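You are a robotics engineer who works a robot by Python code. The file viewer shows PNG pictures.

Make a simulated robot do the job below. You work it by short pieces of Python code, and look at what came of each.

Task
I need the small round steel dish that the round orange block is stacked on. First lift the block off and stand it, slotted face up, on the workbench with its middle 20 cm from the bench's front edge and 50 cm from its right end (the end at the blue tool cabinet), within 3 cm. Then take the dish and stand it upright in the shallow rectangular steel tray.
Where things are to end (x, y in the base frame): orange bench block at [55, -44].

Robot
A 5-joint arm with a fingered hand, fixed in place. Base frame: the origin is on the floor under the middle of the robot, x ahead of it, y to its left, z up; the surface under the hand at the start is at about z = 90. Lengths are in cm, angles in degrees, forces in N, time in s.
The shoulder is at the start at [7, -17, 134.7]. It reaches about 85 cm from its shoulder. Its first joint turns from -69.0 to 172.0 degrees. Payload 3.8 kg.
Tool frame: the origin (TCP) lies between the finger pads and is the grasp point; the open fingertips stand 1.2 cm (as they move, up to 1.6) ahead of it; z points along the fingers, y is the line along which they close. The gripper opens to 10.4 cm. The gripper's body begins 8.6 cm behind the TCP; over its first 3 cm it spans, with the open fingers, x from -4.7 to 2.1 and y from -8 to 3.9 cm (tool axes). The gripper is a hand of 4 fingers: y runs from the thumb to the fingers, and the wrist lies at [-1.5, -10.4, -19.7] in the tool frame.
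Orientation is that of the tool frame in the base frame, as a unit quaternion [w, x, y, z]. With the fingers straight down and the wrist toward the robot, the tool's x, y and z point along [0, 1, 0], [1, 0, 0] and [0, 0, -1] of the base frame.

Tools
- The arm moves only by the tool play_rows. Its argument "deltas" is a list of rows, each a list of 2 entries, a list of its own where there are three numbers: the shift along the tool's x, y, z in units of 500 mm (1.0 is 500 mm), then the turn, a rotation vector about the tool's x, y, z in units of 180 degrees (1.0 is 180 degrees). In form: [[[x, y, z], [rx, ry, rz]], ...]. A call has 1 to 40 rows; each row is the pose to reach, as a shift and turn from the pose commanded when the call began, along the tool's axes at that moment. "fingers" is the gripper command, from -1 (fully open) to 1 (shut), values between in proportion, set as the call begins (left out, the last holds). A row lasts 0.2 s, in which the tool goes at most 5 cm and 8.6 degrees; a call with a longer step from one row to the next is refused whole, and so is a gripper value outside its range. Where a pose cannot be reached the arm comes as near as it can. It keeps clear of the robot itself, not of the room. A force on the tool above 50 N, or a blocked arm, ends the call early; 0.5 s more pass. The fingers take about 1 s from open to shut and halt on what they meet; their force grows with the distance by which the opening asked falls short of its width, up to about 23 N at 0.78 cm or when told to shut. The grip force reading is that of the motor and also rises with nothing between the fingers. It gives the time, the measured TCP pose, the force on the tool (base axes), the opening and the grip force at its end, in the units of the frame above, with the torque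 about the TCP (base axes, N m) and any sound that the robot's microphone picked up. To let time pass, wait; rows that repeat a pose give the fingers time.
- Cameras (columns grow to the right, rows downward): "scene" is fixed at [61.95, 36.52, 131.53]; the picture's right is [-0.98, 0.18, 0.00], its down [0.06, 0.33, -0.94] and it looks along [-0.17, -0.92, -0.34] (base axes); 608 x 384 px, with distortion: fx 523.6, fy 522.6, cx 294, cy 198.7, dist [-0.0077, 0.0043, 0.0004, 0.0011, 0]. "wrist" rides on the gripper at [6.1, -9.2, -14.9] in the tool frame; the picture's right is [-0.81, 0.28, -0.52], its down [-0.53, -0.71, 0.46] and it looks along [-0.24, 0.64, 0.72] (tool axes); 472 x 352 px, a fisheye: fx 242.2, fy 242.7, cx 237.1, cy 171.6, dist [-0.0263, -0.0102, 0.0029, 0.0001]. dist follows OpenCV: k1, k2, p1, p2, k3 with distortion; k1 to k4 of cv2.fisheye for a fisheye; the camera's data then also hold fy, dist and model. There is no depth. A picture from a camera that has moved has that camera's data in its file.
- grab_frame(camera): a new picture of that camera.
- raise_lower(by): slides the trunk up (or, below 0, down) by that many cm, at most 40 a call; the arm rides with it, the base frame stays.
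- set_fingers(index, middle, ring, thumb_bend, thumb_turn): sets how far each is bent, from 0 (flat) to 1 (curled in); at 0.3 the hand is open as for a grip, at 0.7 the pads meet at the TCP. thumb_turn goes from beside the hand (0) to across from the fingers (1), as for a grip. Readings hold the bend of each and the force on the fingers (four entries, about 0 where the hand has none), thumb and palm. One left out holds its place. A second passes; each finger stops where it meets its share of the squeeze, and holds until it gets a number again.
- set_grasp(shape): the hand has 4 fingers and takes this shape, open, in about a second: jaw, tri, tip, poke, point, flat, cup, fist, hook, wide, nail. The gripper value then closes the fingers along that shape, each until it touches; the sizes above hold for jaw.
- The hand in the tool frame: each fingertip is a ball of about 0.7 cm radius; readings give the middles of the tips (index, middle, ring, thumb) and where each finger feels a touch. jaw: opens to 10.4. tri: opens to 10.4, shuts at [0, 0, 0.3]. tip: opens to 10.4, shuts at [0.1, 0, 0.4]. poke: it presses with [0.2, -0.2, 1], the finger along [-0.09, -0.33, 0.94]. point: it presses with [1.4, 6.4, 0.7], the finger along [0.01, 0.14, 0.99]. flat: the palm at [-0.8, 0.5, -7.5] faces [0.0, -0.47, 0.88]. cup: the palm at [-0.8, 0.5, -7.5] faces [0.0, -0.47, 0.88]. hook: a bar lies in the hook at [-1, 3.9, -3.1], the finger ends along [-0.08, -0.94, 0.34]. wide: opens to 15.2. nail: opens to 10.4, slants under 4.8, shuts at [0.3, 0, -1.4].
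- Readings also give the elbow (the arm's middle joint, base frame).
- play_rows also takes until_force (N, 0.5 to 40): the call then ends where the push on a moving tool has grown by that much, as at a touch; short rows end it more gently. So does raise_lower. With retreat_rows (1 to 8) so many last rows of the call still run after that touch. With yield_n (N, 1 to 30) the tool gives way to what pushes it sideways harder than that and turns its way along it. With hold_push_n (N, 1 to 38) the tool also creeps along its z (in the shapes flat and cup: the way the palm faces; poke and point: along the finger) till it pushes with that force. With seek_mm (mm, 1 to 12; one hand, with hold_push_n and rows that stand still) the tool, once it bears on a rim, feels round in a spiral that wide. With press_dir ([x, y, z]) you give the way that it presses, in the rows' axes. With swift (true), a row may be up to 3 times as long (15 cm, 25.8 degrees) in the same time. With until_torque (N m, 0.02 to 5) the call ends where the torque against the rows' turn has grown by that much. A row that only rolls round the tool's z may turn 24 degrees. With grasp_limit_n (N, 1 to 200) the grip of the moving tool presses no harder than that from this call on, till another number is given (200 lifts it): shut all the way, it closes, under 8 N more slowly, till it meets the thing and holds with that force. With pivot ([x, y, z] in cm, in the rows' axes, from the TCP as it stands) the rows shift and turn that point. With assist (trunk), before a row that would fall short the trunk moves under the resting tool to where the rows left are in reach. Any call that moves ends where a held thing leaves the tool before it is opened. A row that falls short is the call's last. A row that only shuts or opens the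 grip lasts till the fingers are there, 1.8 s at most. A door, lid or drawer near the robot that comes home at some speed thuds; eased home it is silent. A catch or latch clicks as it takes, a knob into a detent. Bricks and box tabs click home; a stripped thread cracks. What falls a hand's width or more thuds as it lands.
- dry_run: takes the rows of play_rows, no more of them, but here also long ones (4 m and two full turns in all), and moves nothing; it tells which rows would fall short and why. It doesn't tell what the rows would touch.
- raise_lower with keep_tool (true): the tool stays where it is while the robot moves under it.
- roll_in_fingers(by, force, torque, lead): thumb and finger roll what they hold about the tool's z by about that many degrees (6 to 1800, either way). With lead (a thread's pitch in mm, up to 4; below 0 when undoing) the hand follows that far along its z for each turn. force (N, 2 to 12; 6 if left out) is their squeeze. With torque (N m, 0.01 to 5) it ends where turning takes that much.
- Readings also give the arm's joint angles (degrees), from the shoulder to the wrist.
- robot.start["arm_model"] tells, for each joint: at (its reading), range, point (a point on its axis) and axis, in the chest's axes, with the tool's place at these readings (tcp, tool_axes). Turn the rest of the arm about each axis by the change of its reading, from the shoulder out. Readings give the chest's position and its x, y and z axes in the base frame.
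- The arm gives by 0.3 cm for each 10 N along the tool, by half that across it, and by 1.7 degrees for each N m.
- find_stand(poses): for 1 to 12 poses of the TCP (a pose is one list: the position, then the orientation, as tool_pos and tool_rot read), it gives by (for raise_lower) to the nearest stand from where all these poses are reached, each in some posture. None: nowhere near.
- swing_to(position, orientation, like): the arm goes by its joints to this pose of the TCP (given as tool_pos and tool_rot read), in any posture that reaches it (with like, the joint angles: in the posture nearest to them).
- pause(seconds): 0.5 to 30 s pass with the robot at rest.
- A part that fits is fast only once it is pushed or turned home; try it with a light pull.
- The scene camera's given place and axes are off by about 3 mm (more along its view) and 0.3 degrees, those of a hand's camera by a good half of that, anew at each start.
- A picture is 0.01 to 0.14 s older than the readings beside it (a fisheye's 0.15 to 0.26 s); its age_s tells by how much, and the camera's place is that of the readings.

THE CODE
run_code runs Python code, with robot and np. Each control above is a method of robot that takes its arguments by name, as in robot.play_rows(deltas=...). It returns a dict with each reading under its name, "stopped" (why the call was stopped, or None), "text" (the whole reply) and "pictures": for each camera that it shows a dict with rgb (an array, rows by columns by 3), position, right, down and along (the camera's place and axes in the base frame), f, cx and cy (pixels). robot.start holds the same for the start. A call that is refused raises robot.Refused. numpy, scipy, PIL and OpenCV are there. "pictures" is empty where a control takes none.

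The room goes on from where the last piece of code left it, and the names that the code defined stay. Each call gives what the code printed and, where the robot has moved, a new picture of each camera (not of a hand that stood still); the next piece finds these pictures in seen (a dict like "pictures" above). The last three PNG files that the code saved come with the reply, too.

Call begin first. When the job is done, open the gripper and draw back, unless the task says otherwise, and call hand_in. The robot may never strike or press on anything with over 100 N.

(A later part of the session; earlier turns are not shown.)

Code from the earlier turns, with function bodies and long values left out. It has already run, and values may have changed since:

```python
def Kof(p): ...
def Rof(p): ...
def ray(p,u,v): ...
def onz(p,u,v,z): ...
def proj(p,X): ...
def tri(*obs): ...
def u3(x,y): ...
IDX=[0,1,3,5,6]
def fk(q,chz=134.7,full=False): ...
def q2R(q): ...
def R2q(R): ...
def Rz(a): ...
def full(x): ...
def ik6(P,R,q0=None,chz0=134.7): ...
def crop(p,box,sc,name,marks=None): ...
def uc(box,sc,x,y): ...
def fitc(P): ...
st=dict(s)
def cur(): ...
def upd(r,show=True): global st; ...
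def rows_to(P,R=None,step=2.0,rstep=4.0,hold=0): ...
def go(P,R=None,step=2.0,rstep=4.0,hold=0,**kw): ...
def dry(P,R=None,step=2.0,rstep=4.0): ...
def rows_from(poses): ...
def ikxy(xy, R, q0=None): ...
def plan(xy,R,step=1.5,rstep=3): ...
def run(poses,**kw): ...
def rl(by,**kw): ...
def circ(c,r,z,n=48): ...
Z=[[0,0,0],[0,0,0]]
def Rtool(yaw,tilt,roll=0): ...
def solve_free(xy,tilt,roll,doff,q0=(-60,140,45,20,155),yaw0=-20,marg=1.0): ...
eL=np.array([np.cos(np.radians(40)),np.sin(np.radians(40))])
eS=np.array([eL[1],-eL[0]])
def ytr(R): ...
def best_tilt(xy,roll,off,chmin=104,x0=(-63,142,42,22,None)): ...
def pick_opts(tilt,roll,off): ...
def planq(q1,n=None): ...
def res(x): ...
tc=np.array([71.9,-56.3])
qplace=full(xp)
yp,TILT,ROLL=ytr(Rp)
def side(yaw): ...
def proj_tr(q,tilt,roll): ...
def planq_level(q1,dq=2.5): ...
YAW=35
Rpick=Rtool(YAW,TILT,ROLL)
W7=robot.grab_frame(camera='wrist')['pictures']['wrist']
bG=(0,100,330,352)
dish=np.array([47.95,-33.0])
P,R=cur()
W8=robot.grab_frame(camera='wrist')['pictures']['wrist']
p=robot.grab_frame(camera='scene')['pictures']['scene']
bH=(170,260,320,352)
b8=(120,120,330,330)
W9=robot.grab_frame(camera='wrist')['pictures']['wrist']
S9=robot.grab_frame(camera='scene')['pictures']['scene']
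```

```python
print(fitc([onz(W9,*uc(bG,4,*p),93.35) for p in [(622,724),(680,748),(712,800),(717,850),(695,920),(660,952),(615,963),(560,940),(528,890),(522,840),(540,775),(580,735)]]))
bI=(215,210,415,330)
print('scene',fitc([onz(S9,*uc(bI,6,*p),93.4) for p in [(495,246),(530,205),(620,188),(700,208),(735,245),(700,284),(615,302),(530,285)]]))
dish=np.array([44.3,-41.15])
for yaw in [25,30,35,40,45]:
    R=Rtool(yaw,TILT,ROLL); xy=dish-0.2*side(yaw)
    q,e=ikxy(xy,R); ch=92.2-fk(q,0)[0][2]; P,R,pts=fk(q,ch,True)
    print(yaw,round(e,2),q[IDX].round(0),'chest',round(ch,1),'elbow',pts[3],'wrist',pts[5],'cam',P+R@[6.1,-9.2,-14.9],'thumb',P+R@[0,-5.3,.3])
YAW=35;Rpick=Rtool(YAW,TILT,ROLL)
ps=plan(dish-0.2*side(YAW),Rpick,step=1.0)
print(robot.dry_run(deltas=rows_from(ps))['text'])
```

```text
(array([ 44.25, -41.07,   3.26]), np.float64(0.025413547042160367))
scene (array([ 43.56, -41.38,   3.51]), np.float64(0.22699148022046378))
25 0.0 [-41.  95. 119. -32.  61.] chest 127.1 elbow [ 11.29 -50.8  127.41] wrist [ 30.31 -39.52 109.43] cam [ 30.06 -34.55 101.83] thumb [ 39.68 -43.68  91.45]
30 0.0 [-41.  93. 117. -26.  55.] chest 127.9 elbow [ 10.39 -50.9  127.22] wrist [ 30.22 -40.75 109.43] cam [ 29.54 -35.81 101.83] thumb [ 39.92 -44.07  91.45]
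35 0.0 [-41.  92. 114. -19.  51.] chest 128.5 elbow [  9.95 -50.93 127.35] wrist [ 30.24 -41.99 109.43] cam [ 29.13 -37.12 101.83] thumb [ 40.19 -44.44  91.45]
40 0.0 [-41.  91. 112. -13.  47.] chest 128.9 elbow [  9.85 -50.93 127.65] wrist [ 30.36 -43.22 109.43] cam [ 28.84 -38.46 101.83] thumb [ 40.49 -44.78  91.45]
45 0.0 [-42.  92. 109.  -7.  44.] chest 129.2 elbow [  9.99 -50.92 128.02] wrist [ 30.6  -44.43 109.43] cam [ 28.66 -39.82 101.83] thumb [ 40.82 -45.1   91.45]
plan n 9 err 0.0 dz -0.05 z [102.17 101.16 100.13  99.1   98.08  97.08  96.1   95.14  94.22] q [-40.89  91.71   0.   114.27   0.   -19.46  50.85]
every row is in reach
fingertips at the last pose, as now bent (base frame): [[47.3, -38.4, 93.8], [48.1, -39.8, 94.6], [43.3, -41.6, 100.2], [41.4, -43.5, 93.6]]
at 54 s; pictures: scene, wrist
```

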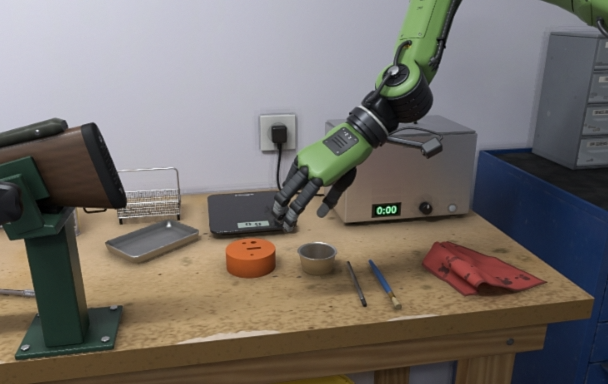

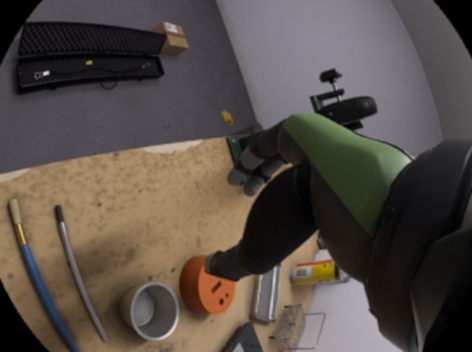

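```python
rl(7)
ps=plan(dish-0.2*side(YAW),Rpick,step=1.0)
assert min(p[0][2] for p in ps)>100
run(ps,fingers=-0.85)
rl(97.0-st['tool_pos'][2])
def look(box=(100,120,330,330),sbox=(230,180,400,320)):
    P,R=cur(); tips=np.array(st['fingertips'])@R.T+P; print('tips',tips)
    w=robot.grab_frame(camera='wrist')['pictures']['wrist']; sc=robot.grab_frame(camera='scene')['pictures']['scene']
    crop(w,box,5,'a.png',np.vstack([proj(w,circ(dish,3.27,93.35,24)),proj(w,tips)])); crop(sc,sbox,6,'b.png'); return w,sc
W10,S10=look()
```

```text
{'stopped': None, 't': 55.4, 'tool_pos': [47.9, -33.24, 110.06], 'ft_force': [1.1, 0.2, -0.3], 'moment': [-0.01, 0.02, 0.0], 'opening': 6.31, 'gripper_force': 0.0, 'joint angles': [-38.4, 117.0, 0.0, 127.8, 0.0, -32.4, 76.3], 'finger forces': [0.1, 0.0, 0.0, 0.1, 0.1, 0.0], 'chest position': [-0.13, -0.15, 137.54]}
  z-axis [ 0.33 -0.33 -0.89] y-axis [0.82 0.57 0.09]
plan n 9 err 0.0 dz -0.09 z [109.06 108.04 107.02 106.   104.98 103.98 103.   102.06 101.15] q [-40.89  91.71   0.   114.27   0.   -19.46  50.85]
{'stopped': None, 't': 57.7, 'tool_pos': [44.61, -41.22, 101.21], 'ft_force': [0.8, 0.3, -0.2], 'moment': [0.0, 0.0, 0.01], 'opening': 9.47, 'gripper_force': 0.0, 'joint angles': [-40.7, 91.9, 0.0, 114.5, 0.0, -19.6, 51.1], 'finger forces': [0.0, 0.0, 0.0, 0.1, 0.0, 0.0], 'chest position': [-0.15, -0.15, 137.54]}
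  z-axis [ 0.33 -0.32 -0.89] y-axis [0.81 0.57 0.09]
{'stopped': None, 't': 58.8, 'tool_pos': [44.57, -41.01, 97.14], 'ft_force': [0.5, 1.4, 0.1], 'moment': [0.0, -0.01, -0.02], 'opening': 9.47, 'gripper_force': 0.1, 'joint angles': [-40.7, 92.0, 0.0, 114.4, 0.0, -19.2, 50.9], 'finger forces': [0.0, 0.0, 0.1, 0.1, 0.0, 0.1], 'chest position': [-0.02, -0.04, 133.25]}
  z-axis [ 0.33 -0.32 -0.89] y-axis [0.81 0.58 0.09]
tips [[ 48.79 -37.25  96.92]
 [ 49.58 -38.65  97.72]
 [ 43.36 -41.39 103.12]
 [ 40.13 -44.36  96.36]]
at 59 s; pictures: scene, wrist, a.png, b.png
```

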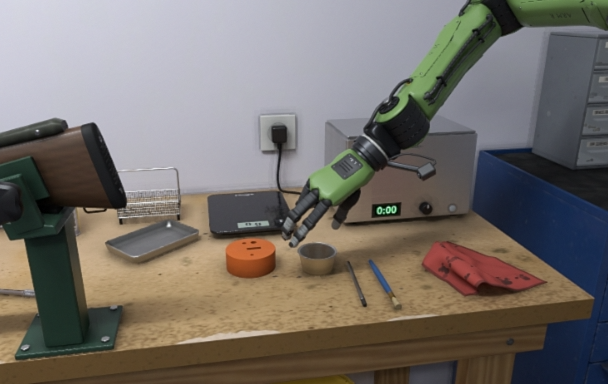

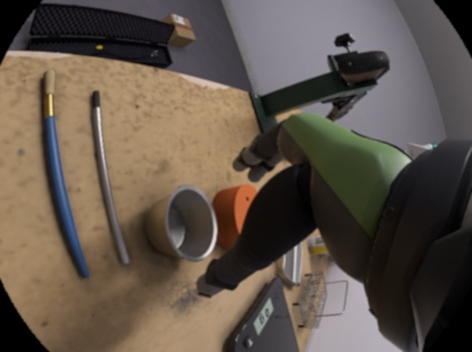

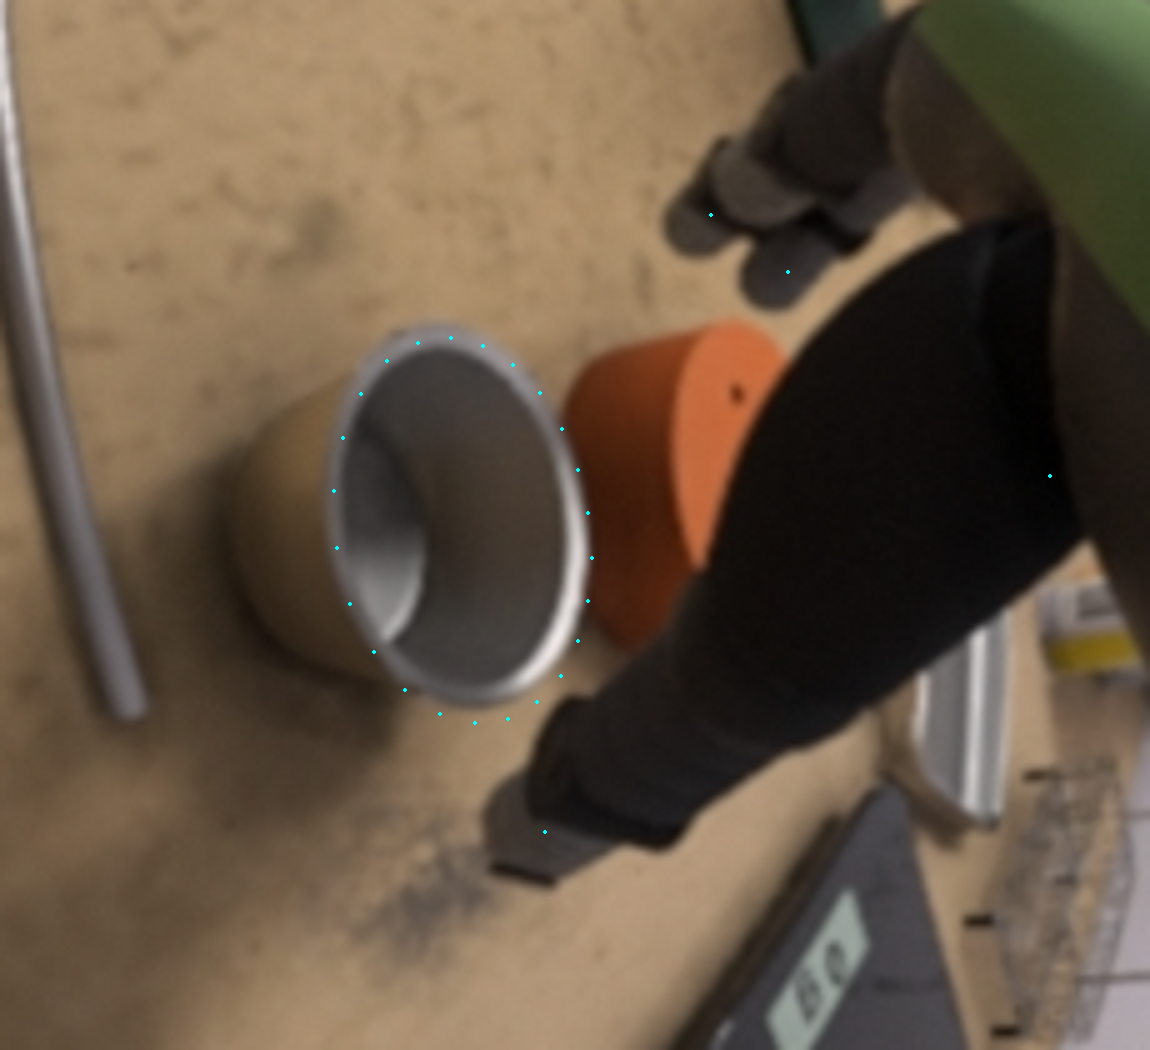

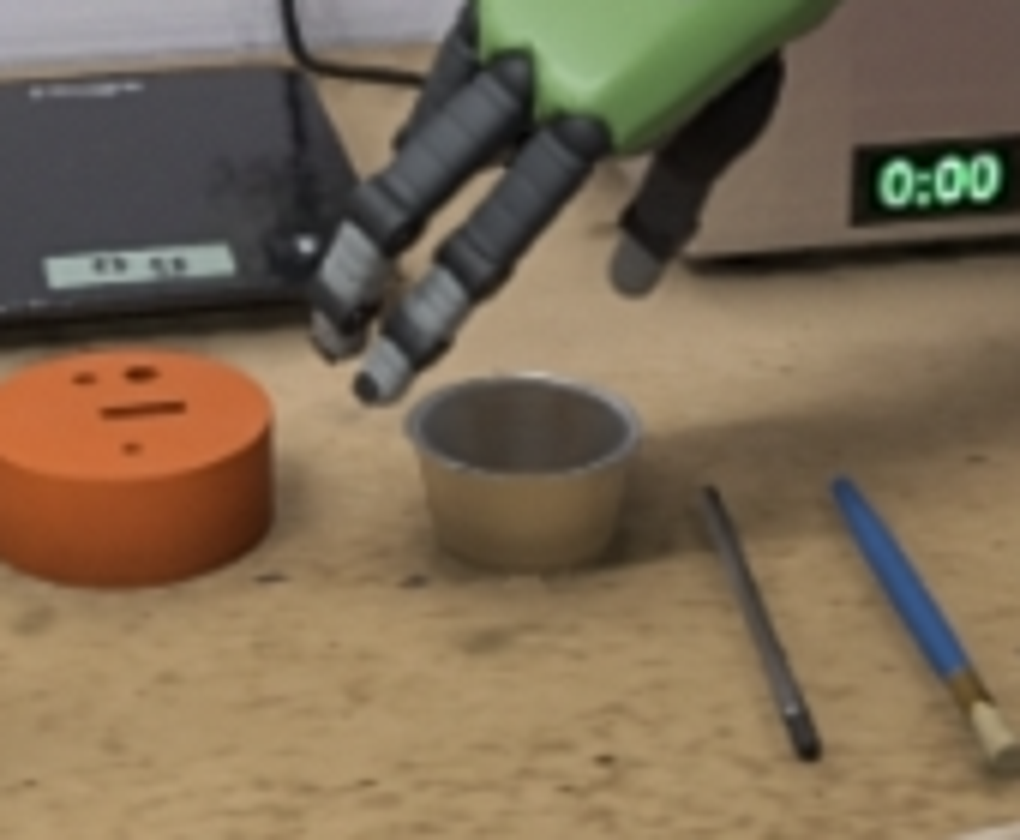

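```python
bJ=(100,120,330,330)
print(fitc([onz(W10,*uc(bJ,5,*p),93.35) for p in [(440,323),(510,355),(565,440),(590,550),(572,645),(525,695),(470,706),(400,670),(345,590),(325,490),(345,390),(390,338)]]))
dish=np.array([44.3,-40.95])
rl(94.5-st['tool_pos'][2],until_force=2.5)
w=robot.grab_frame(camera='wrist')['pictures']['wrist'];crop(w,bJ,4,'c.png',proj(w,circ(dish,3.27,93.35,24)))
if st['stopped'] is None: rl(92.25-st['tool_pos'][2],until_force=2.5)
W11,S11=look()
```

```text
(array([ 44.29, -40.89,   3.28]), np.float64(0.11583406731726198))
{'stopped': None, 't': 60.9, 'tool_pos': [44.71, -41.13, 94.7], 'ft_force': [-0.6, 0.0, -1.3], 'moment': [-0.01, -0.02, 0.0], 'opening': 9.47, 'gripper_force': 0.0, 'joint angles': [-40.7, 92.0, 0.0, 114.3, 0.0, -19.1, 50.9], 'finger forces': [0.1, 0.0, 0.1, 0.1, 0.1, 0.1], 'chest position': [0.06, -0.05, 130.63]}
  z-axis [ 0.33 -0.32 -0.89] y-axis [0.81 0.58 0.09]
{'stopped': None, 't': 62.9, 'tool_pos': [44.53, -41.19, 92.13], 'ft_force': [0.6, 0.9, 1.1], 'moment': [-0.02, 0.03, -0.01], 'opening': 9.47, 'gripper_force': 0.1, 'joint angles': [-40.7, 92.0, 0.0, 114.2, 0.0, -19.0, 50.8], 'finger forces': [0.1, 0.0, 0.1, 0.0, 0.0, 0.0], 'chest position': [-0.04, -0.04, 128.15]}
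  z-axis [ 0.33 -0.32 -0.89] y-axis [0.81 0.58 0.09]
tips [[ 48.75 -37.42  91.93]
 [ 49.54 -38.83  92.73]
 [ 43.31 -41.59  98.11]
 [ 40.09 -44.54  91.34]]
at 63 s; pictures: scene, wrist, c.png, a.png, b.png
```

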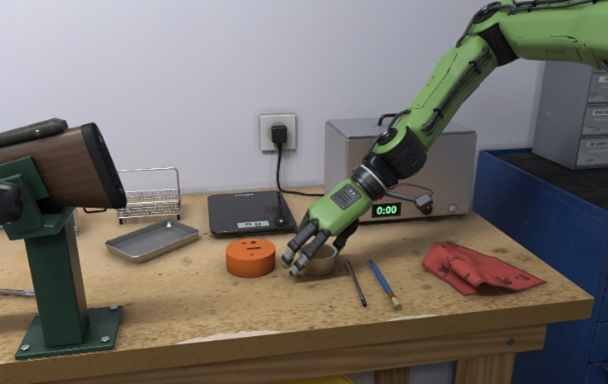

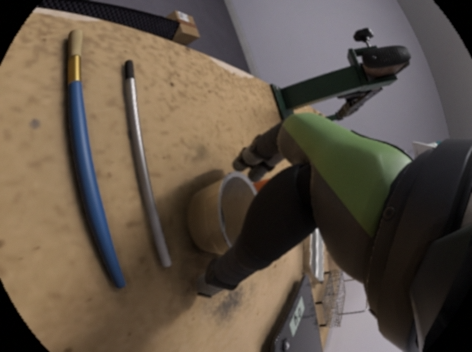

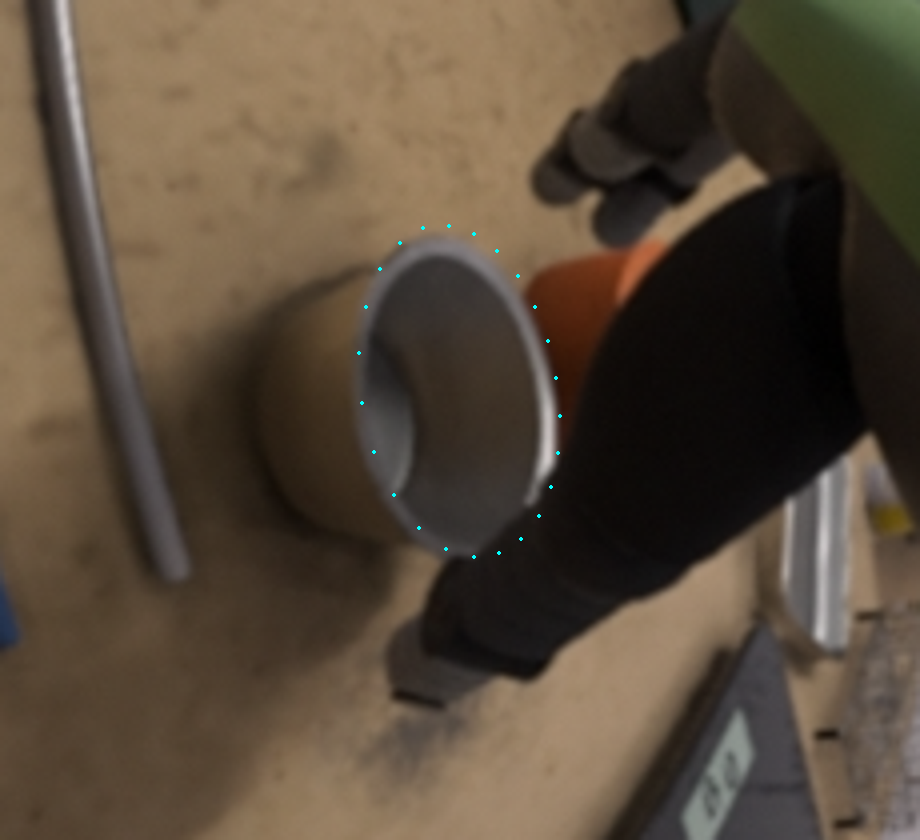

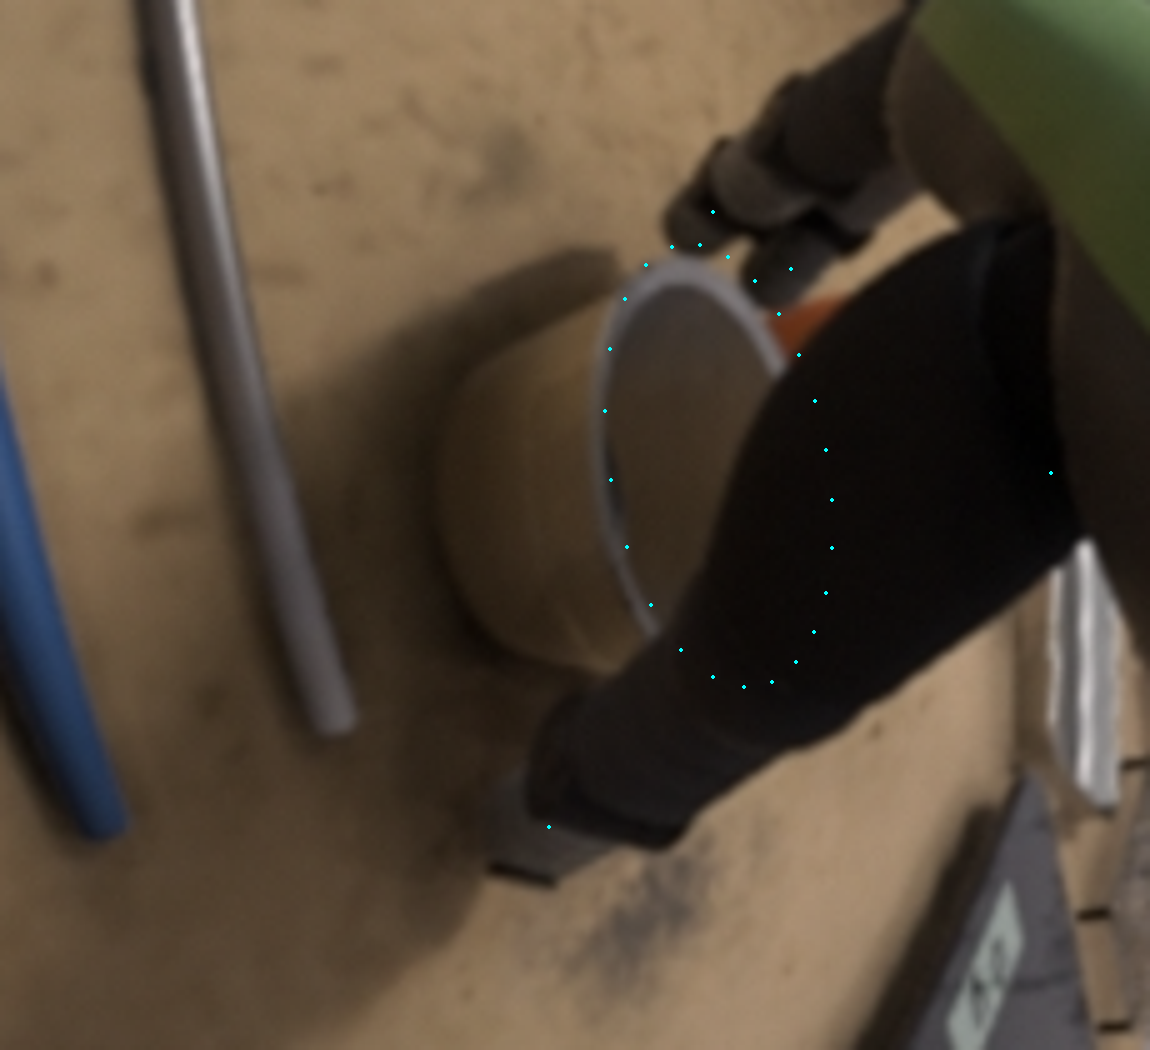

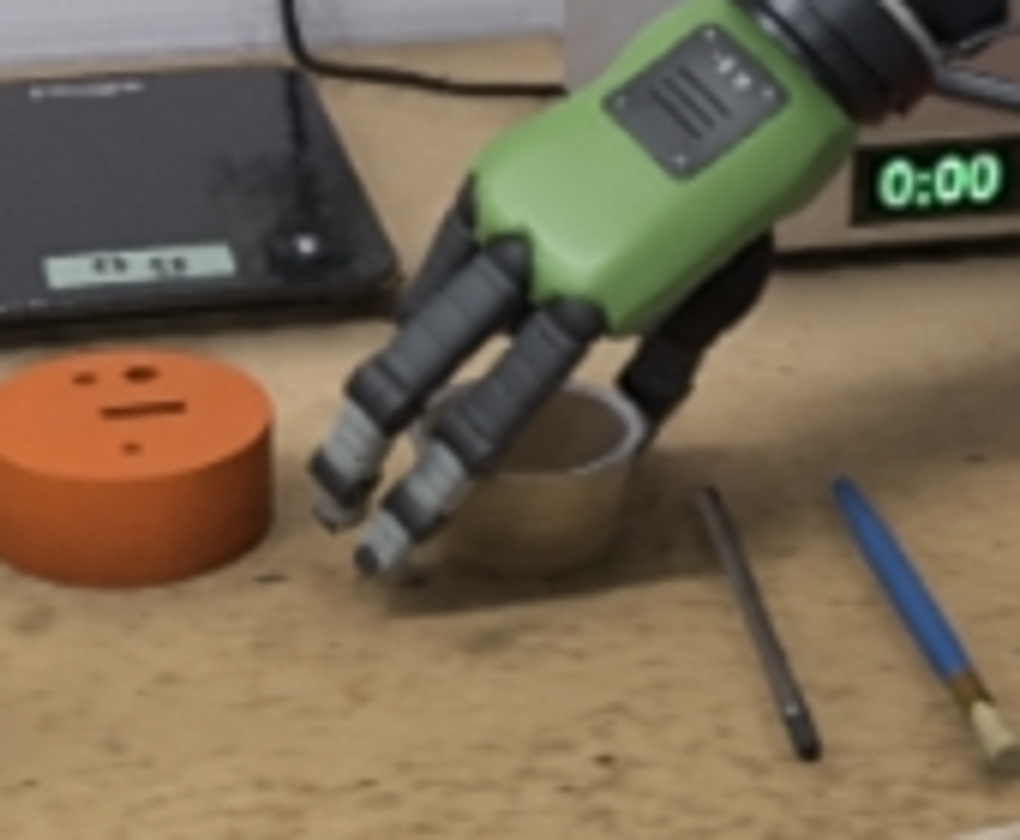

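```python
r=upd(robot.play_rows(deltas=[Z]*8,fingers=1,grasp_limit_n=7));print(r['text'])
P,R=cur()
if r.get('touch'): print([None if t is None else np.array(t)@R.T+P for t in r['touch']])
W12,S12=look()
```

```text
{'stopped': None, 't': 66.3, 'tool_pos': [44.51, -41.14, 92.14], 'ft_force': [-0.3, -0.2, -0.6], 'moment': [0.01, 0.0, 0.02], 'opening': 4.98, 'gripper_force': 6.9, 'joint angles': [-40.7, 91.9, 0.0, 114.3, 0.0, -19.0, 50.8], 'finger forces': [3.2, 3.4, 0.0, 0.1, 6.7, 0.0], 'chest position': [-0.04, -0.04, 128.15]}
  z-axis [ 0.33 -0.32 -0.89] y-axis [0.81 0.58 0.09]
t: 66.3
tool_pos: [44.51, -41.14, 92.14]
tool_rot: [0.228, 0.455, 0.858, -0.066]
ft_force: [-0.3, -0.2, -0.6]
mean force: [-0.08, 0.05, -0.25]
moment: [0.01, 0.0, 0.02]
opening: 4.98
gripper_force: 6.9
shape: tri
bend: [0.5, 0.51, 1.0, 0.5, 1.0]
finger forces: [3.2, 3.4, 0.0, 0.1, 6.7, 0.0]
fingertips: [[0.88, 3.19, 0.38], [-0.89, 3.22, 0.34], [-2.5, -0.52, -6.52], [-0.03, -3.35, 0.31]]
touch: [[0.7, 2.68, 0.32], [-0.75, 2.67, 0.25], -, [-0.02, -2.78, 0.23]]
joint angles: [-40.7, 91.9, 0.0, 114.3, 0.0, -19.0, 50.8]
elbow: [10.09, -50.85, 126.92]
joints allow a turn about the tool's z of: [0.0, 0.0]
trunk travel left (down, up): [-73.4, 20.6]
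chest position: [-0.04, -0.04, 128.15]
chest axes: [[1.0, 0.0, 0.0], [0.0, 1.0, 0.0003], [0.0, -0.0003, 1.0]]
[array([ 46.45, -39.17,  91.79]), array([ 47.12, -40.24,  92.51]), None, array([ 42.34, -42.83,  91.68])]
tips [[ 46.8  -38.76  91.71]
 [ 47.66 -40.06  92.54]
 [ 43.13 -41.23  99.  ]
 [ 41.91 -43.2   91.56]]
at 66 s; pictures: scene, wrist, a.png, b.png
```

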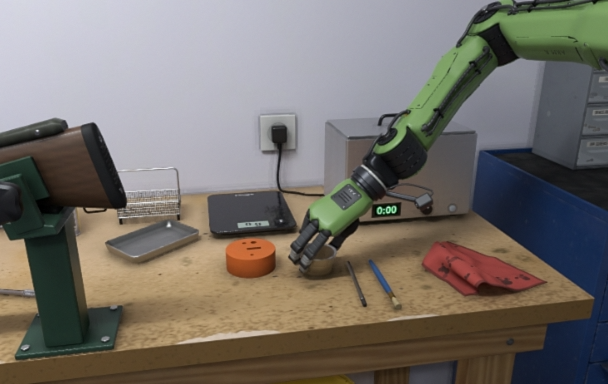

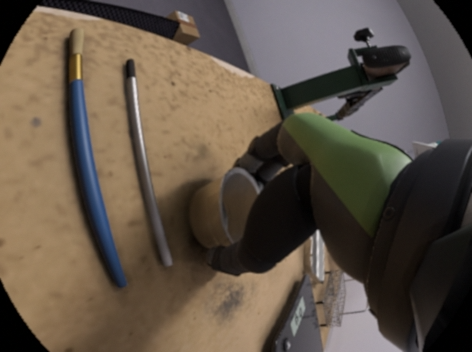

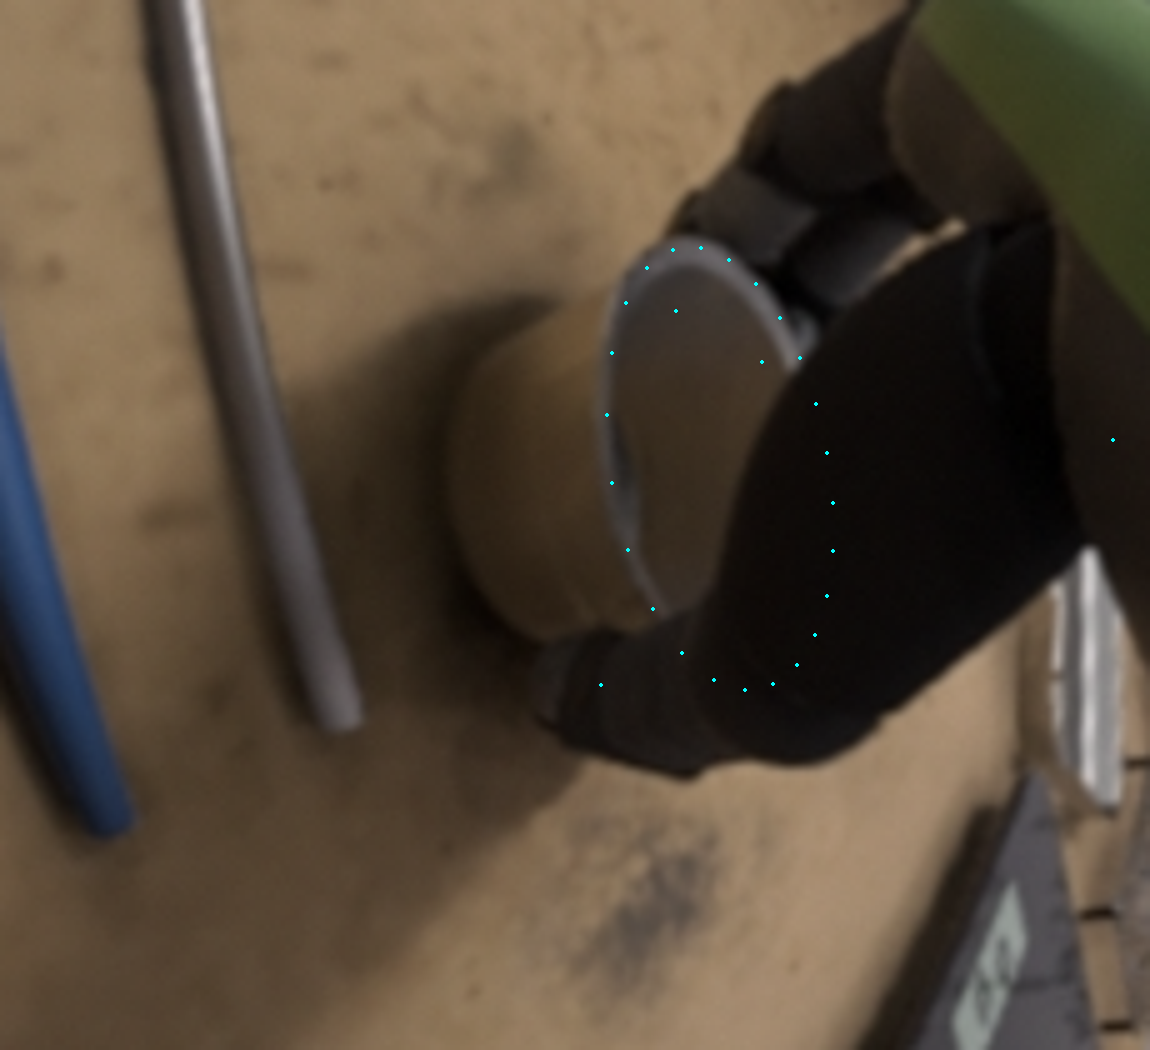

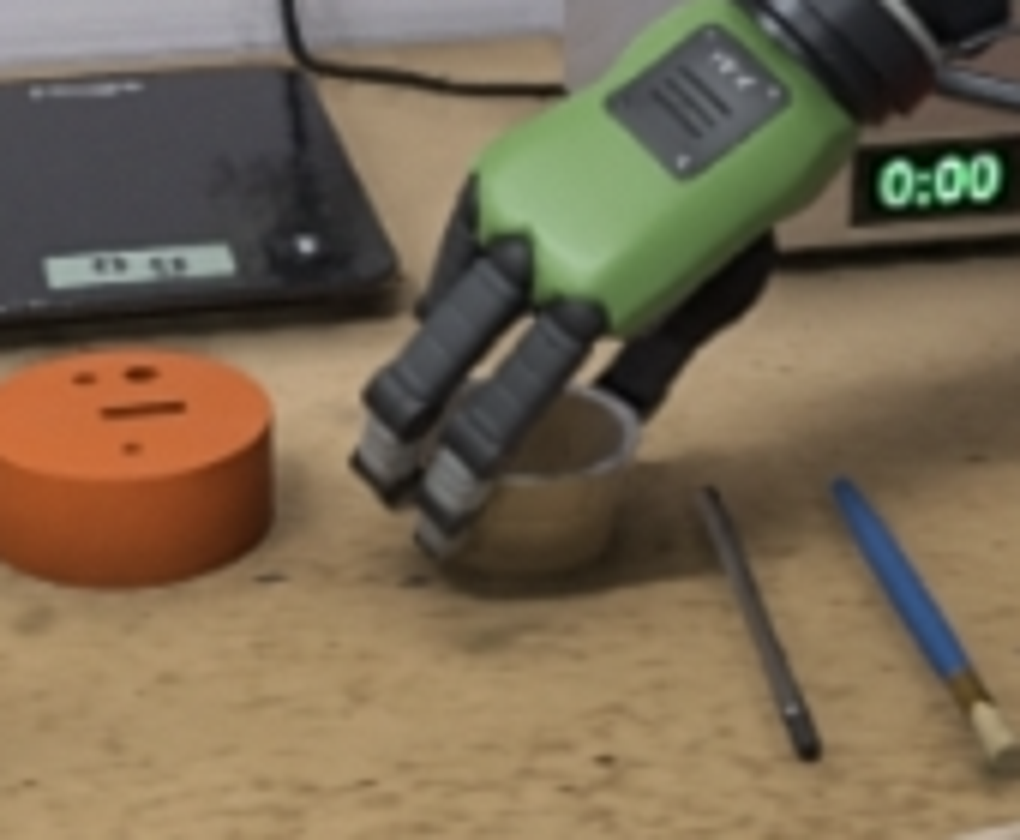

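```python
P,R=cur(); Pg,Rg=P.copy(),R.copy()
T=np.array([np.array(t)@R.T+P for t in st['touch'] if t is not None])
dc,_=fitc(T); print('dish from touches',dc)
dish_t=R.T@(np.array([dc[0],dc[1],90.0])-P); up_t=R.T@np.array([0,0,1.]); print(dish_t,up_t)
rl(2.0)
rl(7.0)
def dishpts(P,R):
    out=[]
    for r,z,n in [(3.27,93.35,24),(2.4,90.05,16)]:
        out.append((circ(dc,r,z,n)-Pg)@Rg@R.T+P)
    return np.vstack(out)
def look2(sbox):
    P,R=cur(); w=robot.grab_frame(camera='wrist')['pictures']['wrist']; sc=robot.grab_frame(camera='scene')['pictures']['scene']
    crop(w,bJ,5,'a.png',proj(w,dishpts(P,R))); crop(sc,sbox,6,'b.png',proj(sc,dishpts(P,R)-[.55,.1,0])); print(st.get('touch')); return w,sc
W13,S13=look2((230,130,400,290))
```

```text
dish from touches [ 44.51 -41.13   2.76]
[ 0.98 -0.2   1.89] [-0.45  0.09 -0.89]
{'stopped': None, 't': 67.3, 'tool_pos': [44.53, -41.09, 93.98], 'ft_force': [0.1, 0.5, -0.5], 'moment': [0.01, 0.05, 0.03], 'opening': 4.98, 'gripper_force': 6.8, 'joint angles': [-40.8, 92.0, 0.0, 114.4, 0.0, -19.2, 50.9], 'finger forces': [3.2, 3.3, 0.0, 0.0, 6.8, 0.0], 'chest position': [0.03, -0.0, 130.19]}
  z-axis [ 0.33 -0.32 -0.89] y-axis [0.81 0.58 0.09]
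{'stopped': None, 't': 68.7, 'tool_pos': [44.65, -41.1, 101.08], 'ft_force': [1.6, 0.4, -1.2], 'moment': [0.01, -0.02, 0.02], 'opening': 4.98, 'gripper_force': 6.9, 'joint angles': [-40.8, 92.1, 0.0, 114.3, 0.0, -19.1, 51.0], 'finger forces': [3.4, 3.3, 0.0, 0.0, 6.7, 0.0], 'chest position': [0.03, -0.07, 137.08]}
  z-axis [ 0.33 -0.32 -0.89] y-axis [0.81 0.58 0.09]
[[0.7, 2.74, 0.32], [-0.76, 2.66, 0.25], None, [0.01, -2.77, 0.22]]
at 69 s; pictures: scene, wrist, a.png, b.png
```

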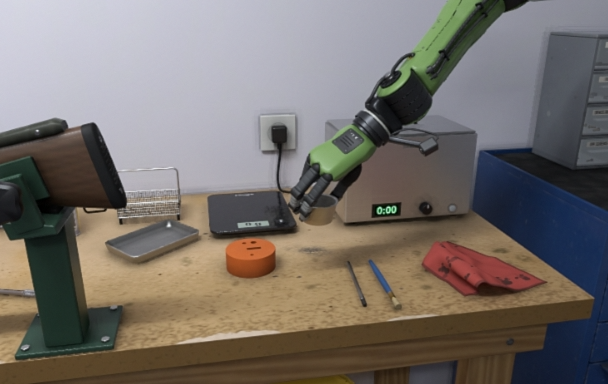

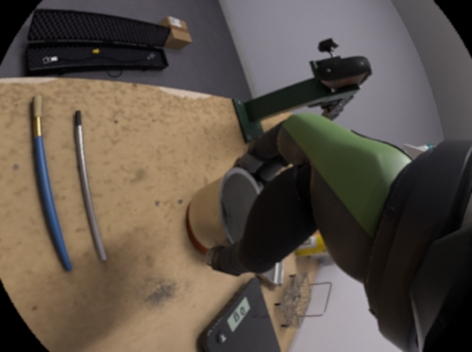

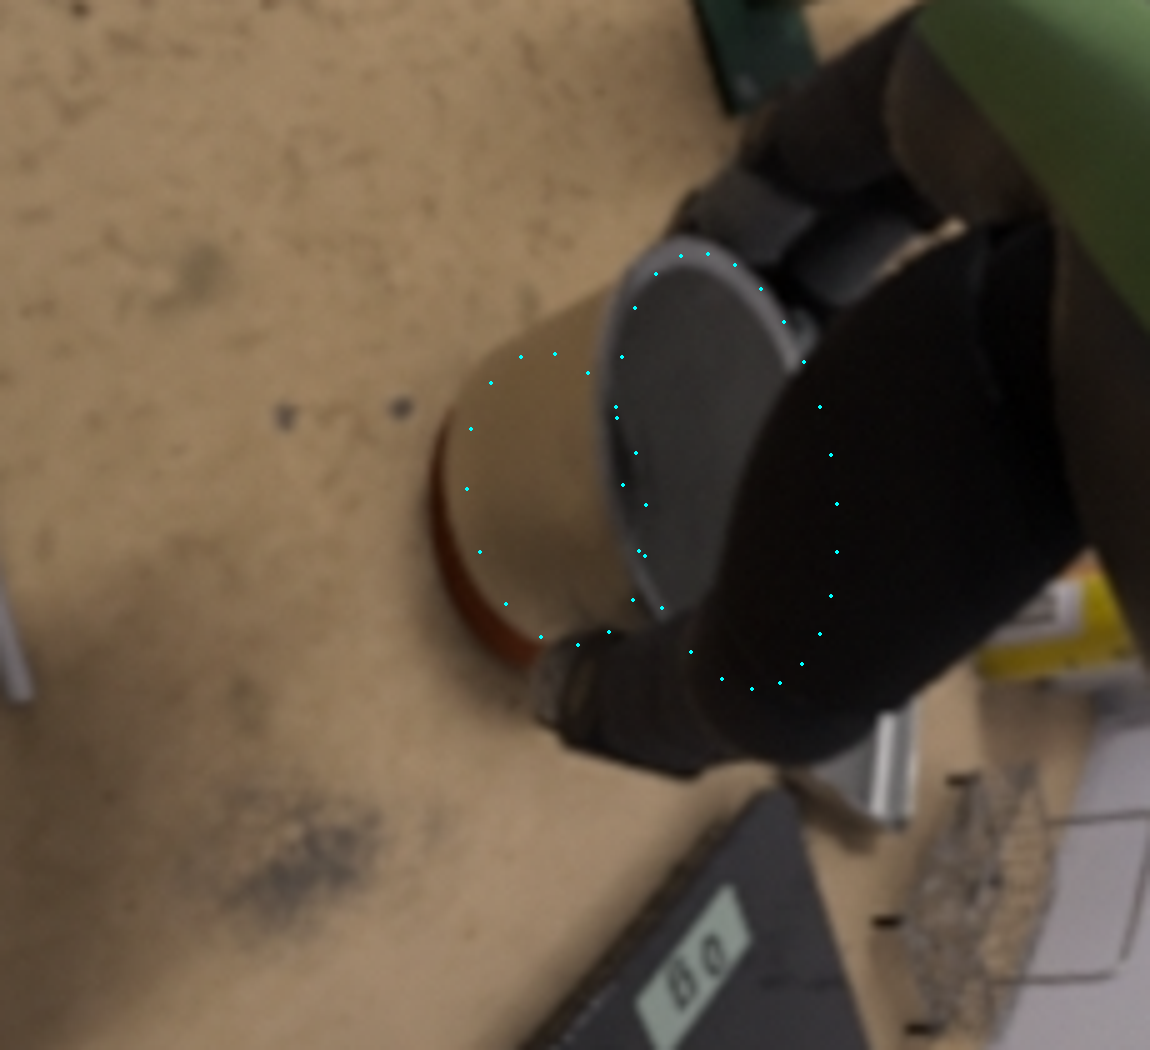

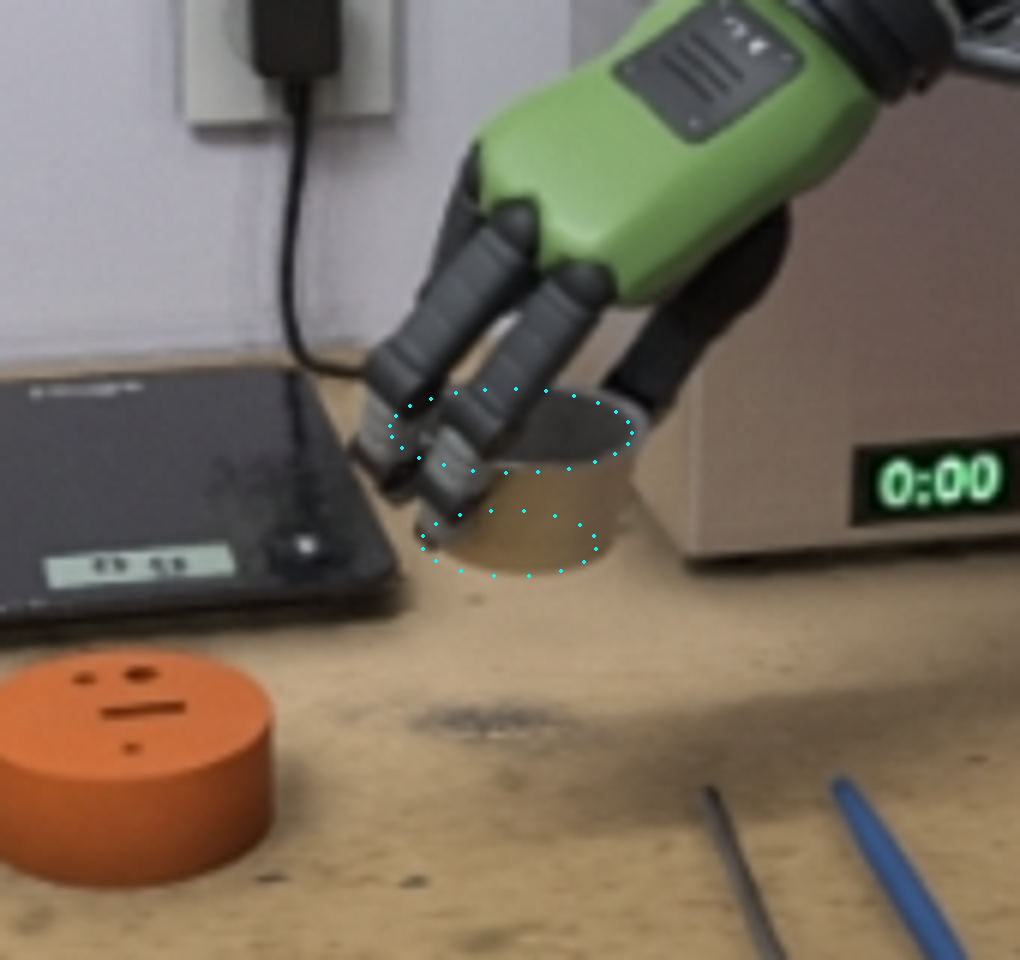

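```python
print(ytr(Rg))
ps=planq_level(qplace,dq=2.2)
print(len(ps));print(np.array([np.r_[p[0],ytr(p[1])] for p in ps])[::3])
print(robot.dry_run(deltas=rows_from(ps))['text'])
P,R=ps[-1]; d=P+R@dish_t; print('dish base',d,'tray coords',(d[:2]-tc)@eL,(d[:2]-tc)@eS)
for t in [[0.88,3.19,.38],[-.89,3.22,.34],[0,-3.35,.31],[0.88,4.3,.38],[-.89,4.3,.34],[0,-4.3,.31]]:
    x=P+R@np.array(t); print(t,round((x[:2]-tc)@eL,2),round((x[:2]-tc)@eS,2),round(x[2]-d[2]+90.1,2))
```

```text
[ 35.42   5.41 -26.97]
35
[[ 45.38 -42.35 101.43  34.36   5.28 -26.98]
 [ 47.43 -46.22 102.71  30.7    5.27 -26.98]
 [ 49.28 -50.1  104.29  26.69   5.26 -26.98]
 [ 50.96 -53.76 106.12  22.68   5.25 -26.99]
 [ 52.59 -56.95 108.15  18.97   5.25 -26.99]
 [ 54.27 -59.53 110.35  15.75   5.24 -26.99]
 [ 56.13 -61.37 112.65  13.1    5.23 -26.99]
 [ 58.24 -62.41 115.    11.04   5.22 -26.99]
 [ 60.64 -62.59 117.32   9.58   5.22 -27.  ]
 [ 63.32 -61.87 119.54   8.69   5.21 -27.  ]
 [ 66.22 -60.23 121.57   8.38   5.2  -27.  ]
 [ 69.28 -57.65 123.35   8.67   5.19 -27.  ]]
every row is in reach
fingertips at the last pose, as now bent (base frame): [[73.4, -55.6, 123.4], [73.5, -57.2, 124.2], [69.1, -56.1, 130.8], [67.0, -57.3, 123.3]]
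dish base [ 70.3  -56.57 121.74] tray coords -1.3986240966281707 -0.8172086431826124
[0.88, 3.19, 0.38] 1.69 0.35 91.79
[-0.89, 3.22, 0.34] 0.85 1.66 92.63
[0, -3.35, 0.31] -4.31 -2.39 91.66
[0.88, 4.3, 0.38] 2.64 0.92 91.89
[-0.89, 4.3, 0.34] 1.77 2.21 92.73
[0, -4.3, 0.31] -5.12 -2.88 91.58
at 69 s; pictures: scene, wrist
```

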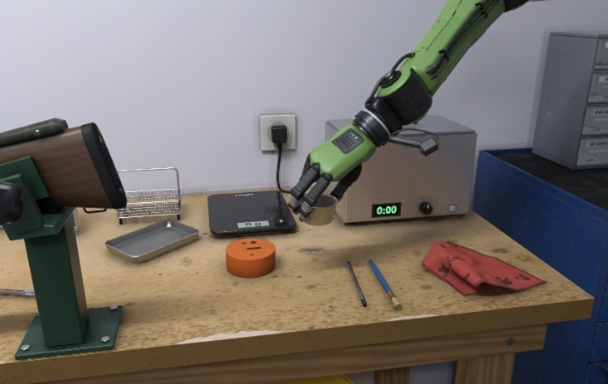

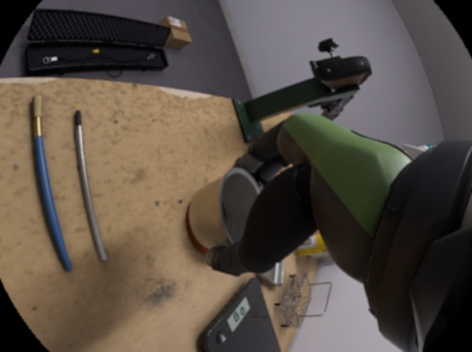

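```python
run(ps)
assert st['stopped'] is None and st['gripper_force']>4
rl(-14)
rl(100.0-st['tool_pos'][2])
print(st['elbow'],ytr(cur()[1]))
W14,S14=look2((80,130,250,290))
P,R=cur(); d=P+R@dish_t; print('dish base',d,'tray coords',(d[:2]-tc)@eL,(d[:2]-tc)@eS)
```

```text
{'stopped': None, 't': 71.0, 'tool_pos': [50.25, -52.06, 105.09], 'ft_force': [0.9, -0.3, -0.5], 'moment': [-0.05, -0.06, -0.03], 'opening': 4.98, 'gripper_force': 6.8, 'joint angles': [-41.3, 103.4, 0.0, 95.5, 0.0, -8.6, 69.4], 'finger forces': [3.4, 3.2, 0.0, 0.1, 6.7, 0.1], 'chest position': [0.06, -0.11, 137.08]}
  z-axis [ 0.27 -0.38 -0.89] y-axis [0.91 0.41 0.1 ]
{'stopped': None, 't': 73.1, 'tool_pos': [50.07, -51.99, 91.4], 'ft_force': [-1.6, -1.3, 6.6], 'moment': [-0.08, 0.22, -0.04], 'opening': 4.76, 'gripper_force': 6.9, 'joint angles': [-41.6, 104.1, 0.0, 95.5, 0.0, -8.8, 69.9], 'finger forces': [4.8, 2.1, 0.0, 0.0, 12.1, 0.1], 'chest position': [-0.04, -0.02, 123.24]}
  z-axis [ 0.26 -0.38 -0.89] y-axis [0.91 0.41 0.09]
{'stopped': None, 't': 74.6, 'tool_pos': [50.15, -52.03, 99.6], 'ft_force': [-0.1, -1.1, 0.3], 'moment': [-0.03, -0.04, 0.0], 'opening': 4.66, 'gripper_force': 7.5, 'joint angles': [-41.5, 103.6, 0.0, 95.5, 0.0, -8.7, 69.6], 'finger forces': [4.5, 2.4, 0.1, 0.0, 6.9, 0.0], 'chest position': [0.11, 0.0, 131.73]}
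  z-axis [ 0.27 -0.38 -0.89] y-axis [0.91 0.41 0.1 ]
[14.33, -49.96, 136.1] [ 24.64   5.43 -26.96]
[[0.77, 2.62, 0.35], [-0.92, 2.5, 0.21], None, [0.15, -2.51, 0.05]]
dish base [ 50.15 -52.01  97.46] tray coords -13.906519346296452 -17.26351581171074
at 75 s; pictures: scene, wrist, a.png, b.png
```

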